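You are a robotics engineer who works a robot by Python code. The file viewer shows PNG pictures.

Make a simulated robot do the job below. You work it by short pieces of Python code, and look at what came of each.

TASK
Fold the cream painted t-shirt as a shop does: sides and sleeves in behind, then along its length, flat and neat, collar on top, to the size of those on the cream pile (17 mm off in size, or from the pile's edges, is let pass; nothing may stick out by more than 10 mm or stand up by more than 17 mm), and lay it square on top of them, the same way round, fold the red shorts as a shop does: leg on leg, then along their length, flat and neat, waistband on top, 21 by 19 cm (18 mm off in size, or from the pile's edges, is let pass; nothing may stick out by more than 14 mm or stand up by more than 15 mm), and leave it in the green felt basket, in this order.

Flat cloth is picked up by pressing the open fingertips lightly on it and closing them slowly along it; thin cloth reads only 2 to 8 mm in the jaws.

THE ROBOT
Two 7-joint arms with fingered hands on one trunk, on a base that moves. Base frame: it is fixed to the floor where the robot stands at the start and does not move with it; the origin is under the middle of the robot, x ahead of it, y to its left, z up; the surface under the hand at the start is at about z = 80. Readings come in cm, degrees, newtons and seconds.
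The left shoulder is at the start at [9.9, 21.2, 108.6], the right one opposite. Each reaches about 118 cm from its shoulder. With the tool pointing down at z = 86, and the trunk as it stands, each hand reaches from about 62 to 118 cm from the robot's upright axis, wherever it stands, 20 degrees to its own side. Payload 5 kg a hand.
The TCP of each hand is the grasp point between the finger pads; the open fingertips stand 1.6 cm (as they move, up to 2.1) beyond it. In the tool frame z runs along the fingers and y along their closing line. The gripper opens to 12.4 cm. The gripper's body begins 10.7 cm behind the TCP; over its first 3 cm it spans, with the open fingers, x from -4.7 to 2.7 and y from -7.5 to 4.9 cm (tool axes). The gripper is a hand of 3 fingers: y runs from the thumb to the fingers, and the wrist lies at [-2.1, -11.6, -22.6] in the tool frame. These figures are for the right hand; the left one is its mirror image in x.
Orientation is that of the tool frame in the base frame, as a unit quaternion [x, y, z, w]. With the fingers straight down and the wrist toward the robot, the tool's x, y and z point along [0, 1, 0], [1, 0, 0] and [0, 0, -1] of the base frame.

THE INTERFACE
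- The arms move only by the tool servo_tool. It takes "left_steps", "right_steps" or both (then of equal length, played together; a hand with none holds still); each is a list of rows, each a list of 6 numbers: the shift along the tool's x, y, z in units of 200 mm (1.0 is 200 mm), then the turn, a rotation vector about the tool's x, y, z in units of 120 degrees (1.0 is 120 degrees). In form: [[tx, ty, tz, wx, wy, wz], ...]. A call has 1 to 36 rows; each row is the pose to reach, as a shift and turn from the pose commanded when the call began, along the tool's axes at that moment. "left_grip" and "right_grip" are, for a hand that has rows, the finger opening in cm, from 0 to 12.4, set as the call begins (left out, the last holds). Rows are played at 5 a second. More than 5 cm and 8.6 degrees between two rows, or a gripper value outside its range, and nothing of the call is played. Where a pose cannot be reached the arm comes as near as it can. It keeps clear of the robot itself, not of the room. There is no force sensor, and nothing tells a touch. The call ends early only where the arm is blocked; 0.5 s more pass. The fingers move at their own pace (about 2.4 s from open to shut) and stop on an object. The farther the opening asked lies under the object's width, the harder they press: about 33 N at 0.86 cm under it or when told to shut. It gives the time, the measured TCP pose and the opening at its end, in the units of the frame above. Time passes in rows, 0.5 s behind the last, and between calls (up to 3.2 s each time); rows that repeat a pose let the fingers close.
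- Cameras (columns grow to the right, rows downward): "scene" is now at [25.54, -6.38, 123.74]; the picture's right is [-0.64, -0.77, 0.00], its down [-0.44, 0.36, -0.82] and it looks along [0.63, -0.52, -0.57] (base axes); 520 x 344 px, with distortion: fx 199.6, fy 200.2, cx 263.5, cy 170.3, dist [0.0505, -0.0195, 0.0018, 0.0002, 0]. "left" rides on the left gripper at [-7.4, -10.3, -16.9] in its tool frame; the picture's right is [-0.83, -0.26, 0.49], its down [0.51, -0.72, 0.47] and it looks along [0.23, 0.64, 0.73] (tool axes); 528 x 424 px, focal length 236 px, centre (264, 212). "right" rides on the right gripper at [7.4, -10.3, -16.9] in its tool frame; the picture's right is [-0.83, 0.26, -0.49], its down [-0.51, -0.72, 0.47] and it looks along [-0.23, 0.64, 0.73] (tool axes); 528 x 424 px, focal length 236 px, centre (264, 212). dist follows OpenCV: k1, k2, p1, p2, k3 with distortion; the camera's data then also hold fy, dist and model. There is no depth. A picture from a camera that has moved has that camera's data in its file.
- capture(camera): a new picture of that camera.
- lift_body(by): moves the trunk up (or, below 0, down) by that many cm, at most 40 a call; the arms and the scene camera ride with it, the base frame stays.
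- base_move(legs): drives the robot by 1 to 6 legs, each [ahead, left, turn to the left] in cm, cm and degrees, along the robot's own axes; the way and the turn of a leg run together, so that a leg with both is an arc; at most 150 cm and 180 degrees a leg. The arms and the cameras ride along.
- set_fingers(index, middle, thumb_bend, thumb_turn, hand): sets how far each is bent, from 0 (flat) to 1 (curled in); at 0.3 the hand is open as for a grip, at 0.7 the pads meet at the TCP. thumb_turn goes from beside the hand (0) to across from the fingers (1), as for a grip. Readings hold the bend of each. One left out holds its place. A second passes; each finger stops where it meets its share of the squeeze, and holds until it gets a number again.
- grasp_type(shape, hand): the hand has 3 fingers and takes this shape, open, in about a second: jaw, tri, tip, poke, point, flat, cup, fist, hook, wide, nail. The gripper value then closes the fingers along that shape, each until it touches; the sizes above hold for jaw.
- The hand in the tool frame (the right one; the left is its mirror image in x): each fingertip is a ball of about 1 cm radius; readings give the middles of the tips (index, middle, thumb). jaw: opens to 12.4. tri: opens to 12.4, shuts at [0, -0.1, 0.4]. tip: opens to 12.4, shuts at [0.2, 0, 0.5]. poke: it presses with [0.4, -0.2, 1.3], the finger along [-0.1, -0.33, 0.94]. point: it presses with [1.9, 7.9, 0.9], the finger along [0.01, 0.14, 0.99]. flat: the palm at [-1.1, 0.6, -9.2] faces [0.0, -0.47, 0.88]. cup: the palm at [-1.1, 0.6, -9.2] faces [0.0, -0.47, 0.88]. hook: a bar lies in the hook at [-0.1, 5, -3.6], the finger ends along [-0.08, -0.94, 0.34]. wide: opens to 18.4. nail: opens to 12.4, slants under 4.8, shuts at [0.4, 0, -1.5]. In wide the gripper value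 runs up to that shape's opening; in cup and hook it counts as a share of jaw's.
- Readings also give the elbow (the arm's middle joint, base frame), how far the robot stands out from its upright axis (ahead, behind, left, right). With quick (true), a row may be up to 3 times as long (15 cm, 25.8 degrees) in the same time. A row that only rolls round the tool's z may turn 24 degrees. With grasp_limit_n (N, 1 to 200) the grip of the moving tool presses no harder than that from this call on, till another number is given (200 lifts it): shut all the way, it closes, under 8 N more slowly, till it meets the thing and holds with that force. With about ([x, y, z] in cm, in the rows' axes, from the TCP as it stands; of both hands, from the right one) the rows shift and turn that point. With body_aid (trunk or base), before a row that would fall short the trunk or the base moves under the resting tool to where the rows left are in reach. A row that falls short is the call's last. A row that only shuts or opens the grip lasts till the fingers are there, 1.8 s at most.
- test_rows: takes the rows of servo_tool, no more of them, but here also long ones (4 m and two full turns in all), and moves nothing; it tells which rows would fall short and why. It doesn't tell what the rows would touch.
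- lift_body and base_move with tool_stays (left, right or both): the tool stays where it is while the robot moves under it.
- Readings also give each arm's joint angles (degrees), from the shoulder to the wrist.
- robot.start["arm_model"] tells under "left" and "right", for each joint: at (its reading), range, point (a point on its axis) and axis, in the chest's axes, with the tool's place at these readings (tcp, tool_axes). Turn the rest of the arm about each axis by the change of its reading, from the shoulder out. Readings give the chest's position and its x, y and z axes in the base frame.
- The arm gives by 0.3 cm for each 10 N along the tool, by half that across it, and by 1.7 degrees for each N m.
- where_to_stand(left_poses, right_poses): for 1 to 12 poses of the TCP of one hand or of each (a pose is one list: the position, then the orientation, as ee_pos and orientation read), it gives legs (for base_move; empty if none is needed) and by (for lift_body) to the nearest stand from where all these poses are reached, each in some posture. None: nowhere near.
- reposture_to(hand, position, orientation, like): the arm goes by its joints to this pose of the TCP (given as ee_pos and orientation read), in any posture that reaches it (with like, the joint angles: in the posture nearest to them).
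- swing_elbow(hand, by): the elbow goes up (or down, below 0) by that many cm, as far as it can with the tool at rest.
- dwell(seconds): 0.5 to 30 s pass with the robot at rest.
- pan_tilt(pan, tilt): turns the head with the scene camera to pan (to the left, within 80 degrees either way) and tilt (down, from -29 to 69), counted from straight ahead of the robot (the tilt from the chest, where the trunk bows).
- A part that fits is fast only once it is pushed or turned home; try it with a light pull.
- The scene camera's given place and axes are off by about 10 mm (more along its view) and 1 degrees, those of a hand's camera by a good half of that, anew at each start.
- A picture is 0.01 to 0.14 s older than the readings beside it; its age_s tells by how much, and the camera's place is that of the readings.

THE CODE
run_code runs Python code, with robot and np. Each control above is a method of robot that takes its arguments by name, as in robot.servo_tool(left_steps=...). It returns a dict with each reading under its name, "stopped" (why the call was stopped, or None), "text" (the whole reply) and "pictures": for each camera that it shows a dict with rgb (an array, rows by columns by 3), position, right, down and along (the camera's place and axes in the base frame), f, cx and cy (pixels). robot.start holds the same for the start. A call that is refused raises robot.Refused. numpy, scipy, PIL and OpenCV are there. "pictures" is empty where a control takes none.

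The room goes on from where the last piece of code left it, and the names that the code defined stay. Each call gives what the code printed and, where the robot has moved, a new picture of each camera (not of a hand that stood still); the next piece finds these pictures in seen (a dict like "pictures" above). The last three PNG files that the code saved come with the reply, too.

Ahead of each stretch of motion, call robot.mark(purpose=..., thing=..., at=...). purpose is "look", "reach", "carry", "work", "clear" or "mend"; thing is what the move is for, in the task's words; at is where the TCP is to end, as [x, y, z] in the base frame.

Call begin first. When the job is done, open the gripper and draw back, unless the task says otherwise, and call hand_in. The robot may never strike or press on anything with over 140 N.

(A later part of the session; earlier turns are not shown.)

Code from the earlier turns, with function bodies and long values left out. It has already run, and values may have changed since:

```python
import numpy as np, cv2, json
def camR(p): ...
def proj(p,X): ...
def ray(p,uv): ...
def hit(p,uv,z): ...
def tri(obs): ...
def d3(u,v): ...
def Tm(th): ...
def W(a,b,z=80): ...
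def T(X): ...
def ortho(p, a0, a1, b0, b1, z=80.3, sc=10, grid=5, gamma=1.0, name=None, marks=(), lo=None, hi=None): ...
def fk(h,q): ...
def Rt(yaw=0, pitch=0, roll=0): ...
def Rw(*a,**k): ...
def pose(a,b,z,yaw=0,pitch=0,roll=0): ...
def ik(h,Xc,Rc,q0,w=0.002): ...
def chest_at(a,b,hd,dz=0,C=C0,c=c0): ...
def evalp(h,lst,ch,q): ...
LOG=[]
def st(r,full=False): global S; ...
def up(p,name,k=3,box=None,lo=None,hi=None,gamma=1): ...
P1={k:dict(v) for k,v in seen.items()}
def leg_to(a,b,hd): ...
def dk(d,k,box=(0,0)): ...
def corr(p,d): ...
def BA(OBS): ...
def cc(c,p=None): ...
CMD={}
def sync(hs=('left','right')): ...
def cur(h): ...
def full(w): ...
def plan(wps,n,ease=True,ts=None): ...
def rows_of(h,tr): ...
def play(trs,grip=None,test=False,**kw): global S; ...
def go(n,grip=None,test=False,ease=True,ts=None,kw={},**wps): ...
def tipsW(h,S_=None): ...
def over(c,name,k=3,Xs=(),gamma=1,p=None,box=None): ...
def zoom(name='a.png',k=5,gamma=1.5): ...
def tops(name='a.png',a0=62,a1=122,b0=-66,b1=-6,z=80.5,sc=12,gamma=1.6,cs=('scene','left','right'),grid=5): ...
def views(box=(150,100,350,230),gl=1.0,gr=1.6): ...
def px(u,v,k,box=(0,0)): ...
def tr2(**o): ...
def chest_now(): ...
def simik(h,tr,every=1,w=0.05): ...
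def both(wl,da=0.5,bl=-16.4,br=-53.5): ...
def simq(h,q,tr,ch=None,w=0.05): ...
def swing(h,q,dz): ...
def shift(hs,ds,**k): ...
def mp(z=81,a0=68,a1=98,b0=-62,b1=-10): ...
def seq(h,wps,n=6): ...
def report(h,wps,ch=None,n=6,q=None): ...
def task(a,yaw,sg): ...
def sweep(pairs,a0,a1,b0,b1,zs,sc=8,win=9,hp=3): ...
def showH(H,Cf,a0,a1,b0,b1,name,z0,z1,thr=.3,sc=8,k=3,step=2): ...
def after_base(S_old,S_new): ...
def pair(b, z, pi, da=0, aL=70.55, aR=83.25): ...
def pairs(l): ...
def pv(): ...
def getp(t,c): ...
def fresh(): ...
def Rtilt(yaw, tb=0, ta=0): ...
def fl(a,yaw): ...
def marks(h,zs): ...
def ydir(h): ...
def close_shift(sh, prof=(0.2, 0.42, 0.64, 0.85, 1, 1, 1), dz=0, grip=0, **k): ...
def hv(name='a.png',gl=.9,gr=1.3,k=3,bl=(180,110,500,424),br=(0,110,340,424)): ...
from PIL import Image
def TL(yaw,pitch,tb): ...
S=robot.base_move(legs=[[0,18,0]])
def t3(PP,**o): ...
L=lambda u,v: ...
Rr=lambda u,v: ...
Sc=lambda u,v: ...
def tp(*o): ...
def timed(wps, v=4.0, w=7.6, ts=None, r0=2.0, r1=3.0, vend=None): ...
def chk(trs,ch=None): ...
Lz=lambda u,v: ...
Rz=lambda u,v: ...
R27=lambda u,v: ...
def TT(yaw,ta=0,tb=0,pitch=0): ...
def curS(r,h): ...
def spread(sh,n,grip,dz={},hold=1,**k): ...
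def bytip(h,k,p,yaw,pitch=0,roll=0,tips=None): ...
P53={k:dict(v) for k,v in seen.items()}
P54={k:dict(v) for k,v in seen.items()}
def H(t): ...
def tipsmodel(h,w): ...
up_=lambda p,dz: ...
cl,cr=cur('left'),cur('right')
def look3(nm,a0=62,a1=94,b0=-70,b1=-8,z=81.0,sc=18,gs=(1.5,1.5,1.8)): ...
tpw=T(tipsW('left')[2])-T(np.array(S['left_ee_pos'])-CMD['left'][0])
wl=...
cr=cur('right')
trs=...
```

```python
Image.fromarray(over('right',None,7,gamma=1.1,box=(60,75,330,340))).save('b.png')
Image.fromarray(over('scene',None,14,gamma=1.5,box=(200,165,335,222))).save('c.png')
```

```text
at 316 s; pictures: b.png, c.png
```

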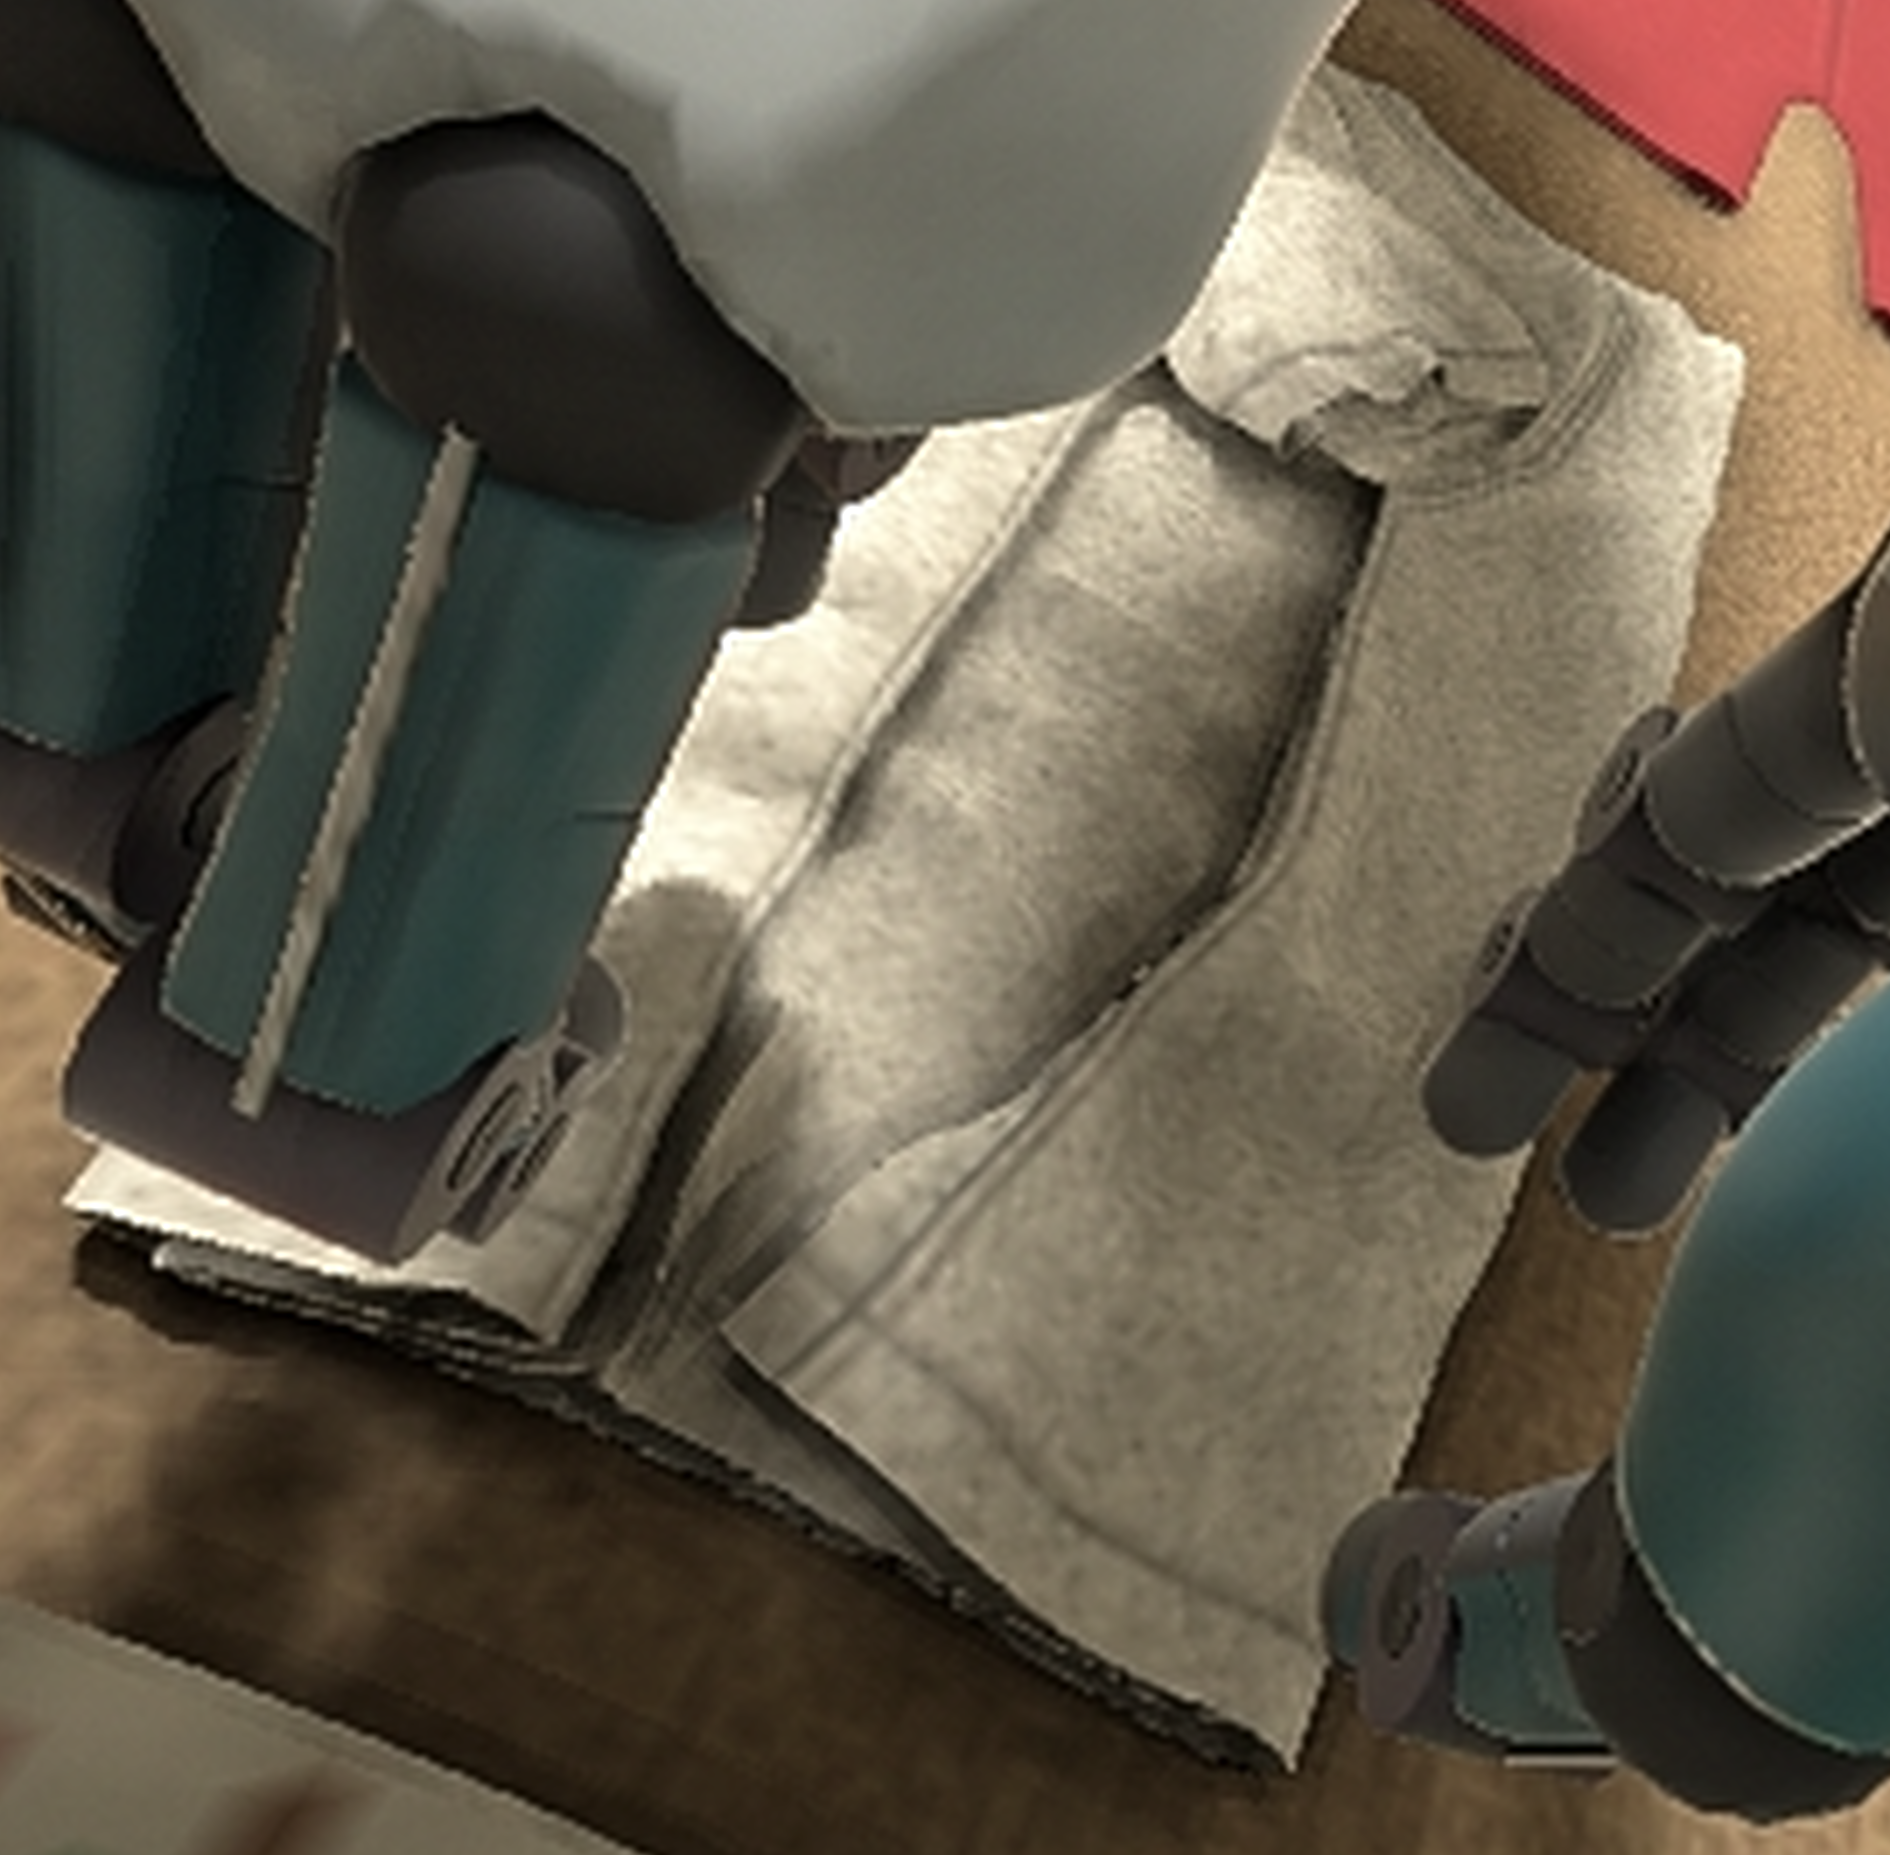

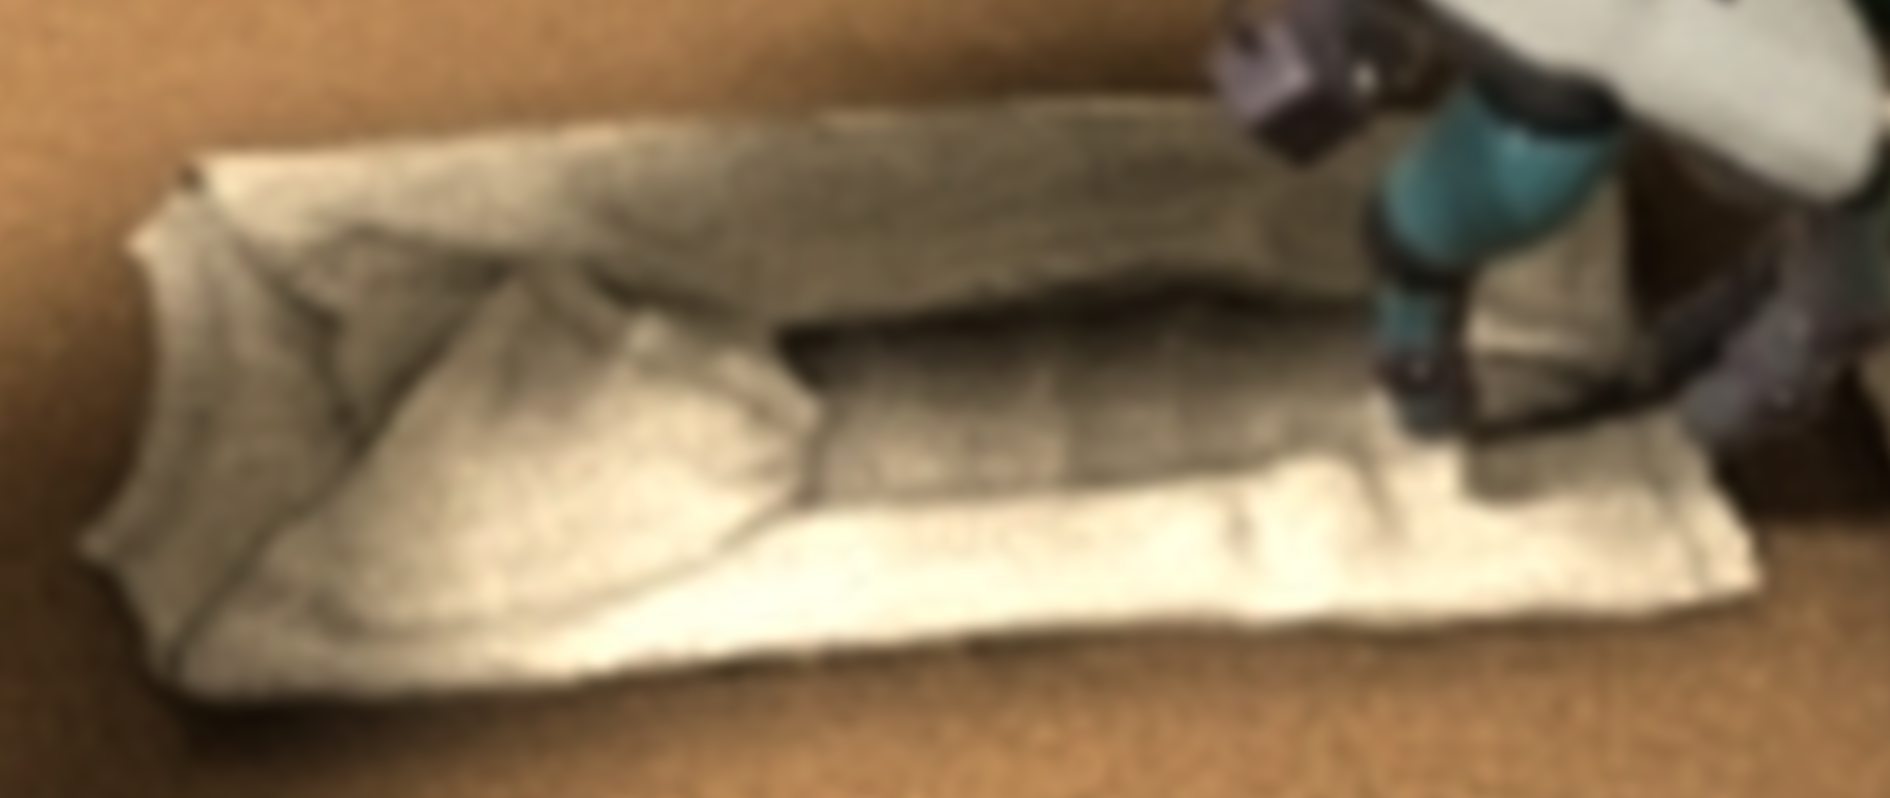

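```python
print('cuff ridge',tp((P59,'scene',px(645,315,14,(200,165))),(P59,'right',px(1425,340,7,(60,75)))))
print('sleeve tip',tp((P59,'scene',px(545,262,14,(200,165))),(P59,'right',px(1545,375,7,(60,75)))))
trs=timed({'left':[(73.2,-52.3,84,-90,0.5,0),(73.15,-52.4,81.72,-90,1,0)],'right':[(85.7,-52.3,84,90,1,0),(85.6,-52.3,81.72,90,1,0)]},v=1.4,vend=0.5,ts=[.55,1])
robot.mark(purpose='reach',thing='cream painted t-shirt',at=[float(x) for x in W(73.15,-52.4,81.72)])
play(trs)
close_shift({'left':-0.8,'right':0.8},prof=(.2,.42,.64,.85,1,1,1),dz=0.2,grasp_limit_n=25)
fresh(); P60={k:dict(v) for k,v in seen.items()}
Image.fromarray(np.hstack([over('left',None,4,gamma=1,box=(170,170,400,424)),over('right',None,4,gamma=1,box=(100,170,360,424))])).save('b.png')
```

```text
cuff ridge ([80.07, -28.41, 83.49], [[0.2, 0.5], [1.4, -0.3]])
sleeve tip ([82.96, -25.59, 82.8], [[0.0, 0.1], [0.2, -0.1]])
t 317.7 stopped None wall 12s ["left joints allow a turn about the tool's z of", "right joints allow a turn about the tool's z of"]
  left [ 73.1  -52.26  81.94] err [-0.05  0.14  0.22] rot [ 0.1  0.2 -0.2] w 4.92 tipz [81.48 81.48 81.46] tips [[-0.97, 3.29, 0.51], [1.47, 3.37, 0.52], [0.04, -3.57, 0.42]] elb [ 64.  -2. 121.] q [ 106.   13. -111.   89.   96.  -31.  -20.]
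  right [ 85.85 -52.35  81.91] err [ 0.25 -0.05  0.19] rot [ 0.3 -0.1 -0.1] w 4.86 tipz [81.49 81.55 81.56] tips [[0.85, 3.25, 0.46], [-1.59, 3.39, 0.4], [-0.03, -3.64, 0.3]] elb [ 48. -82. 109.] q [ 77.  44. -62.  78. 101. -70. -69.]
t 319.7 stopped None wall 22s ["left joints allow a turn about the tool's z of", "right joints allow a turn about the tool's z of"]
  left [ 73.06 -51.43  82.13] err [-0.09  0.17  0.21] rot [ 0.1  0.2 -0.2] w 0.29 tipz [81.68 81.67 81.71] tips [[-0.85, 1.32, 0.47], [1.47, 0.91, 0.48], [0.03, -1.35, 0.4]] elb [ 64.  -0. 122.] q [ 106.   14. -111.   90.   96.  -31.  -20.]
  right [ 85.69 -51.52  82.08] err [ 0.09 -0.02  0.16] rot [ 0.3 -0.1 -0.1] w 0.0 tipz [81.49 81.56 81.58] tips [[0.9, 0.94, 0.6], [-1.5, 0.6, 0.53], [0.0, -1.31, 0.48]] elb [ 48. -82. 109.] q [ 77.  44. -62.  79. 100. -70. -68.]
at 320 s; pictures: scene, right, left, b.png
```

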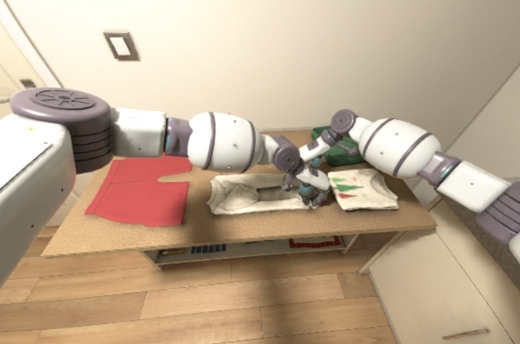

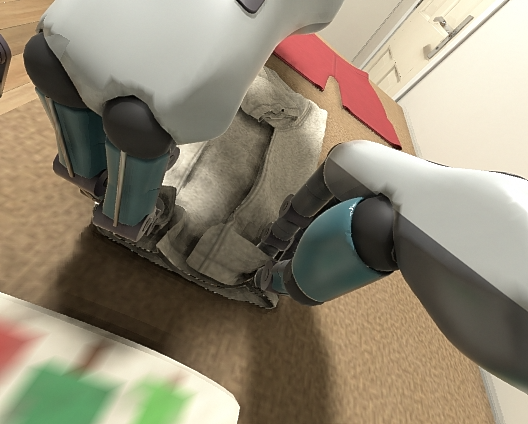

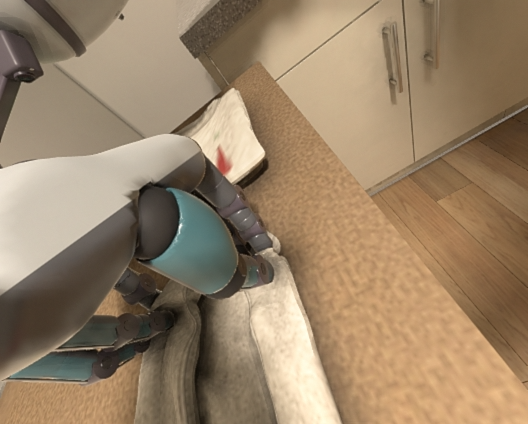

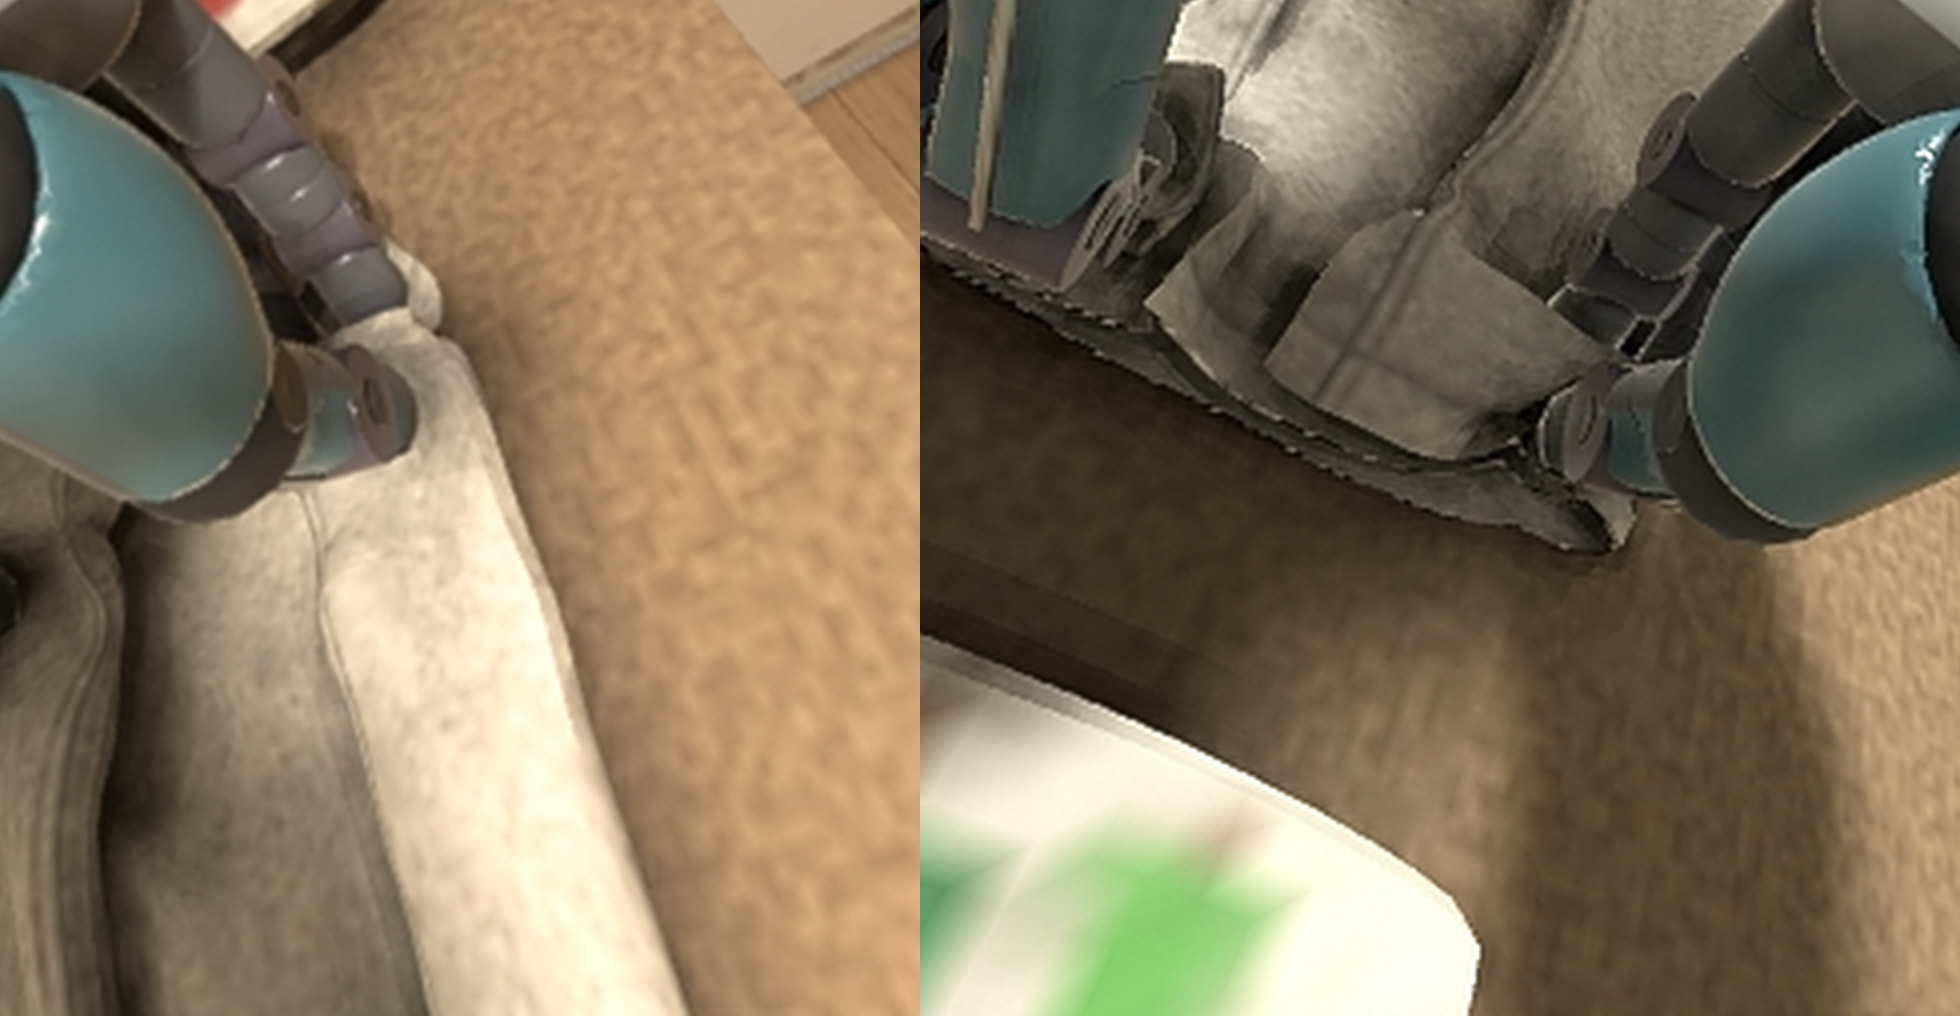

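```python
cl,cr=cur('left'),cur('right')
ds=[(-.2,0,1.0),(-1.5,-.3,4),(-3.2,-2.2,6.3)]
trs=timed({'left':[cl+full(d) for d in ds],'right':[cr+full(d) for d in ds]},v=1.2,vend=0.8)
chk(trs)
robot.mark(purpose='carry',thing='cream painted t-shirt',at=[float(x) for x in W(70,-77,85.5)])
play(trs)
look3('P61')
Image.fromarray(np.hstack([over('left',None,4,gamma=1,box=(170,170,400,424)),over('right',None,4,gamma=.8,box=(70,170,330,424))])).save('b.png')
```

```text
left 10 rows; maxstep 2.0 |q6|min 31.0 err 0.0 marg 36.0 end [ 111.   13. -110.   96.   93.  -32.  -11.] elb [ 64.  -1. 126.]
right 10 rows; maxstep 1.0 |q6|min 69.0 err 0.0 marg 44.0 end [ 78.  51. -61.  88. 103. -71. -64.] elb [ 45. -86. 112.]
t 322.4 stopped None wall 34s ["left joints allow a turn about the tool's z of", "right joints allow a turn about the tool's z of"]
  left [ 69.98 -53.66  88.34] err [0.03 0.14 0.12] rot [ 0.1  0.2 -0.2] w 0.01 tipz [87.85 87.87 87.99] tips [[-0.9, 0.48, 0.49], [1.54, 0.4, 0.48], [0.11, -0.92, 0.34]] elb [ 64.  -1. 127.] q [ 112.   13. -111.   96.   94.  -31.  -10.]
  right [ 82.42 -53.78  88.34] err [ 0.02 -0.08  0.12] rot [ 0.3 -0.1 -0.1] w 0.0 tipz [87.8  87.86 87.94] tips [[1.06, 0.62, 0.55], [-1.63, 0.44, 0.49], [-0.11, -0.92, 0.39]] elb [ 45. -86. 112.] q [ 78.  51. -61.  88. 102. -72. -64.]
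at 323 s; pictures: scene, right, left, a.png, b.png
```

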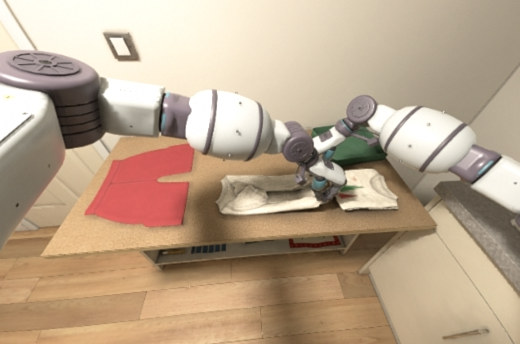

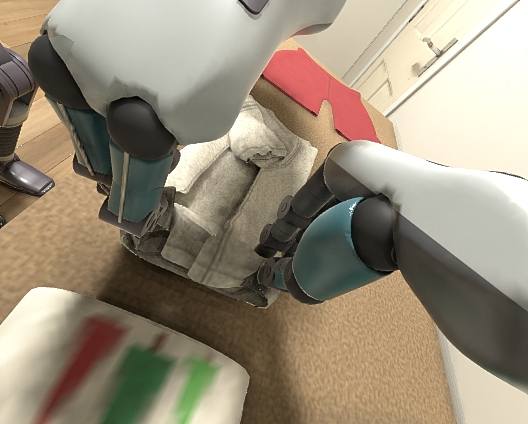

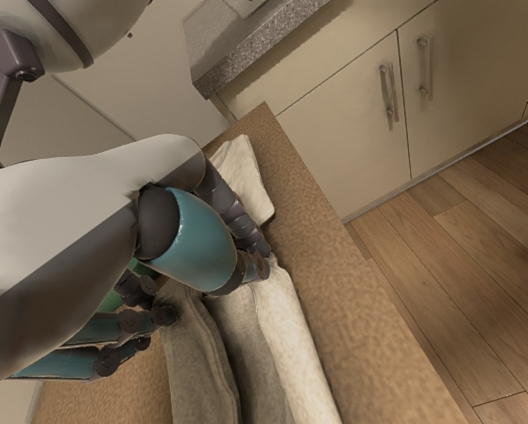

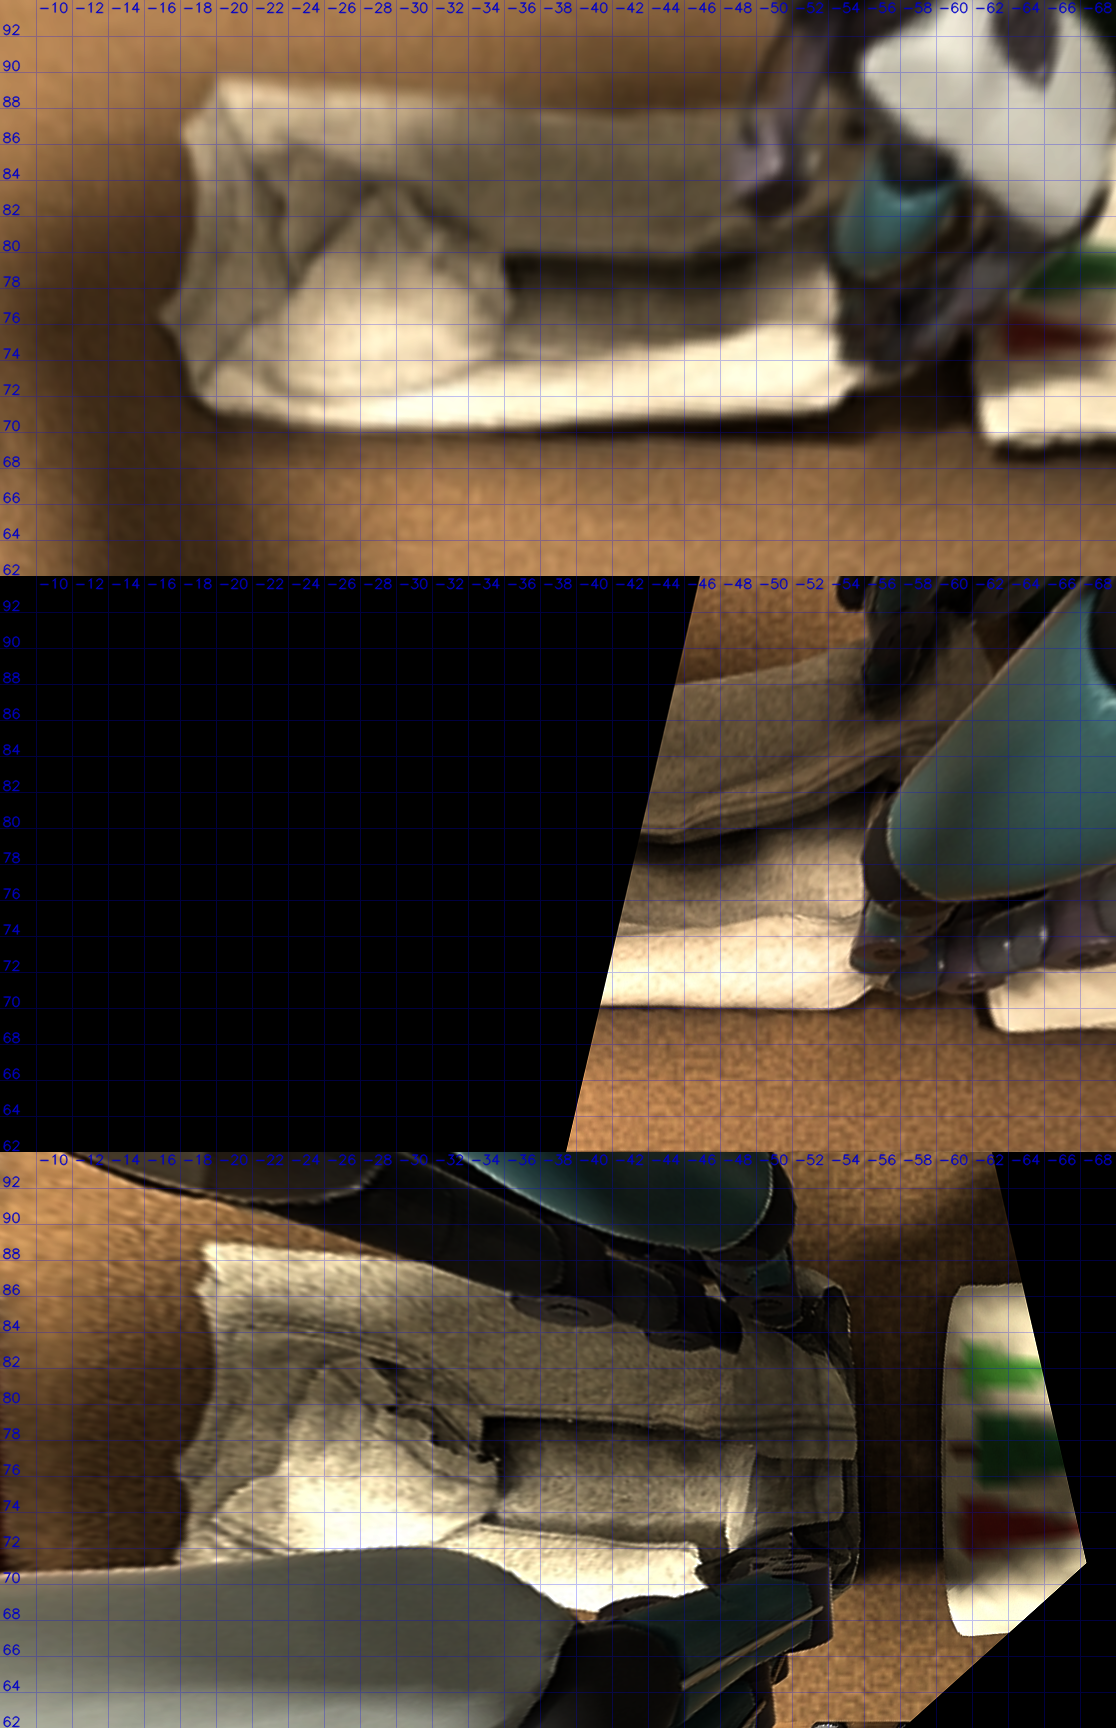

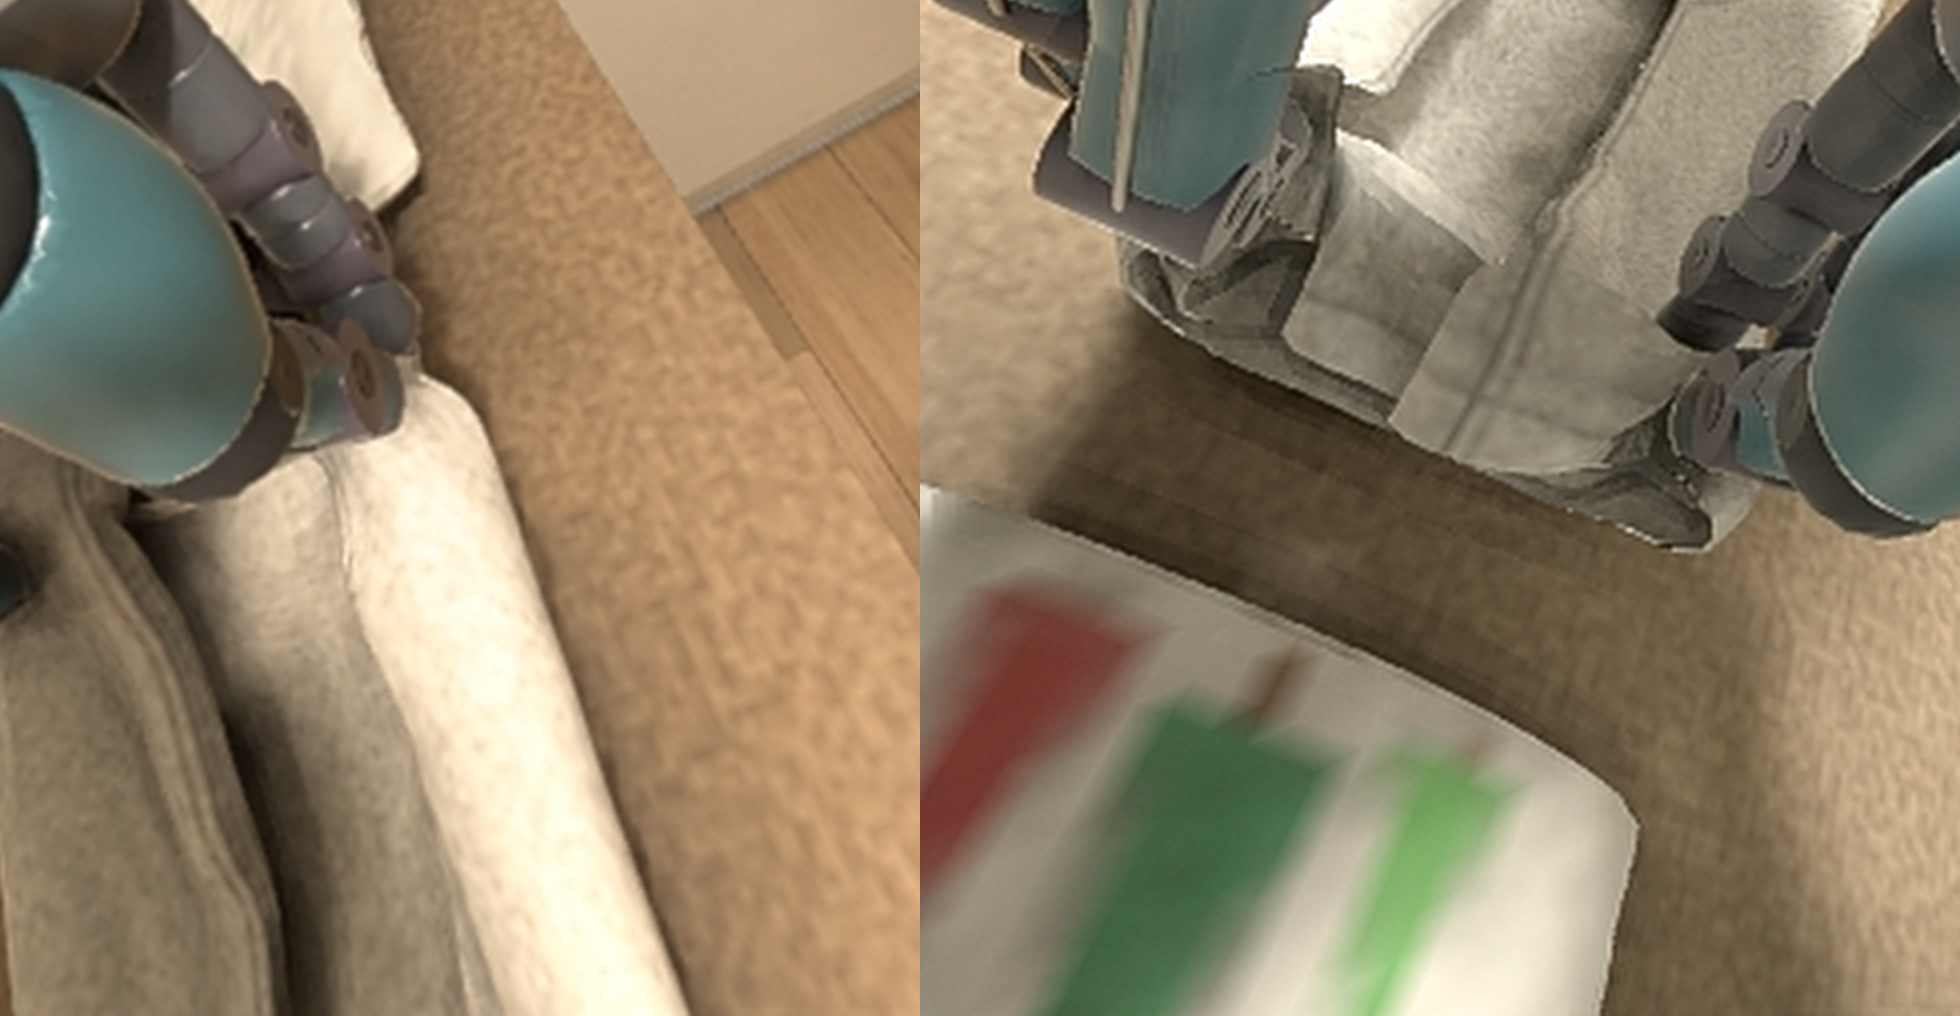

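```python
print([T(LOG[i]['right_elbow']).round(0).tolist() for i in (30,33,35,37,38,41,44,47)], T([*LOG[38]['robot x, y, heading'][:2],0]).round(1))
shift(('left','right'),[(-.25,-.2,.2),(-.65,-.5,.5),(-.95,-.8,.7),(-1,-.9,.7)])
So=S; leg=leg_to(10.8,-46.3,0); print(leg); S=robot.base_move(legs=[leg]); after_base(So,S); print(S['stopped'],cur('left').round(1),cur('right').round(1),T(S['right_elbow']).round(0))
look3('P62',62,94,-88,-26,z=83.5)
```

```text
[[59.0, -76.0, 107.0], [61.0, -79.0, 112.0], [51.0, -102.0, 123.0], [53.0, -98.0, 118.0], [57.0, -91.0, 114.0], [57.0, -93.0, 118.0], [39.0, -108.0, 112.0], [37.0, -109.0, 113.0]] [ 11.  -47.5   0. ]
t 324.3 stopped None wall 18s ["left joints allow a turn about the tool's z of", "right joints allow a turn about the tool's z of"]
  left [ 68.99 -54.48  88.93] err [0.04 0.22 0.01] rot [ 0.1  0.1 -0.2] w 0.01 tipz [88.44 88.47 88.47] tips [[-0.63, 0.67, 0.5], [1.47, 0.51, 0.47], [0.09, -0.89, 0.45]] elb [ 64.  -2. 127.] q [ 113.   12. -111.   98.   92.  -31.   -7.]
  right [ 81.53 -54.73  89.06] err [ 0.13 -0.13  0.14] rot [ 0.3 -0.1 -0.1] w 0.0 tipz [88.52 88.58 88.66] tips [[1.06, 0.62, 0.55], [-1.63, 0.44, 0.49], [-0.11, -0.92, 0.39]] elb [ 44. -87. 112.] q [ 78.  52. -60.  89. 103. -72. -64.]
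[-0.04377327013928327, -16.528957446532015, -0.10000000000000142]
base [ 10.9 -46.3   0. ] 0.1
None [ 68.9 -71.2  89.  -89.9   1.    0.1] [ 81.6 -71.4  89.   90.    0.7  -0.1] [  44. -104.  112.]
at 327 s; pictures: scene, right, left, a.png
```

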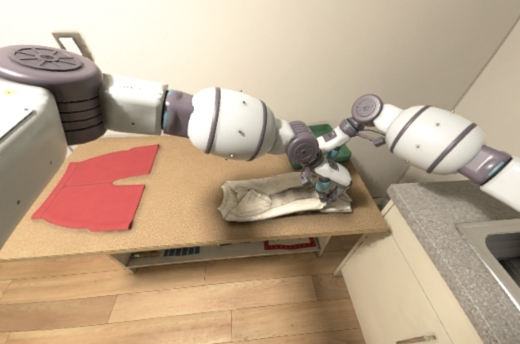

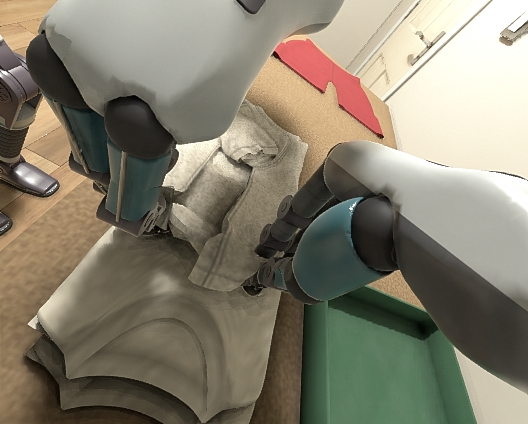

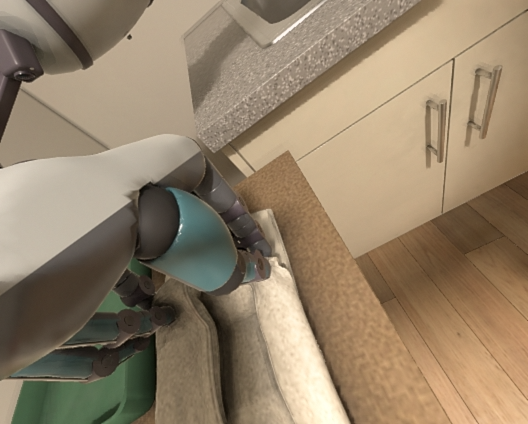

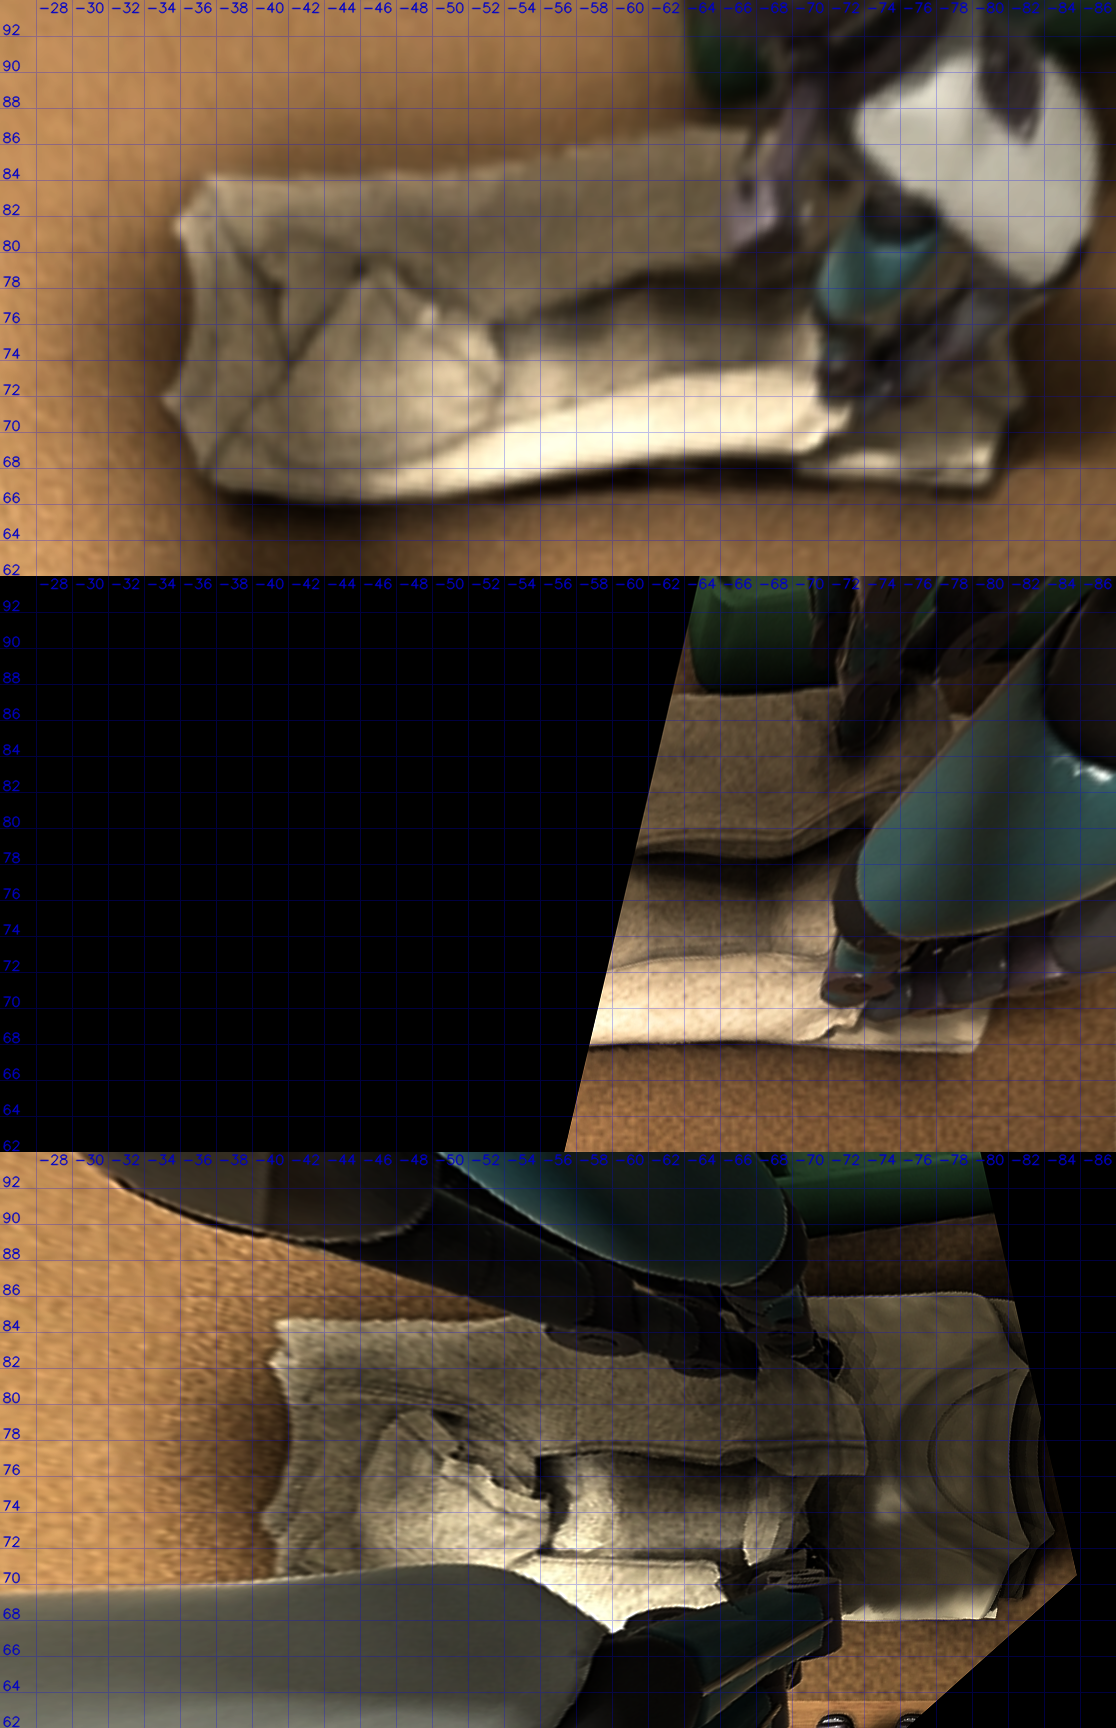

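```python
Image.fromarray(np.hstack([over('right',None,5,gamma=.8,p=PP['right'],box=(105,170,305,330)) for PP in (P61,P62)])).save('b.png')
ims=[]
for nm,PP,c in (('P1',P1,'scene'),('P53',P53,'right'),('P54',P54,'scene'),('P62',P62,'scene'),('P62',P62,'right'),('P62',P62,'left'),('t155',H(155.1),'scene'),('t148',H(148.5),'right')):
    im=ortho(cc(c,PP[c]),58,96,-96,-58,z=83.2,sc=13,grid=2,gamma=1.2); cv2.putText(im,f'{nm} {c}',(150,40),0,.8,(255,0,255),2); ims.append(im)
Image.fromarray(np.vstack([np.hstack(ims[k:k+4]) for k in (0,4)])).save('a.png')
```

```text
at 327 s; pictures: b.png, a.png
```

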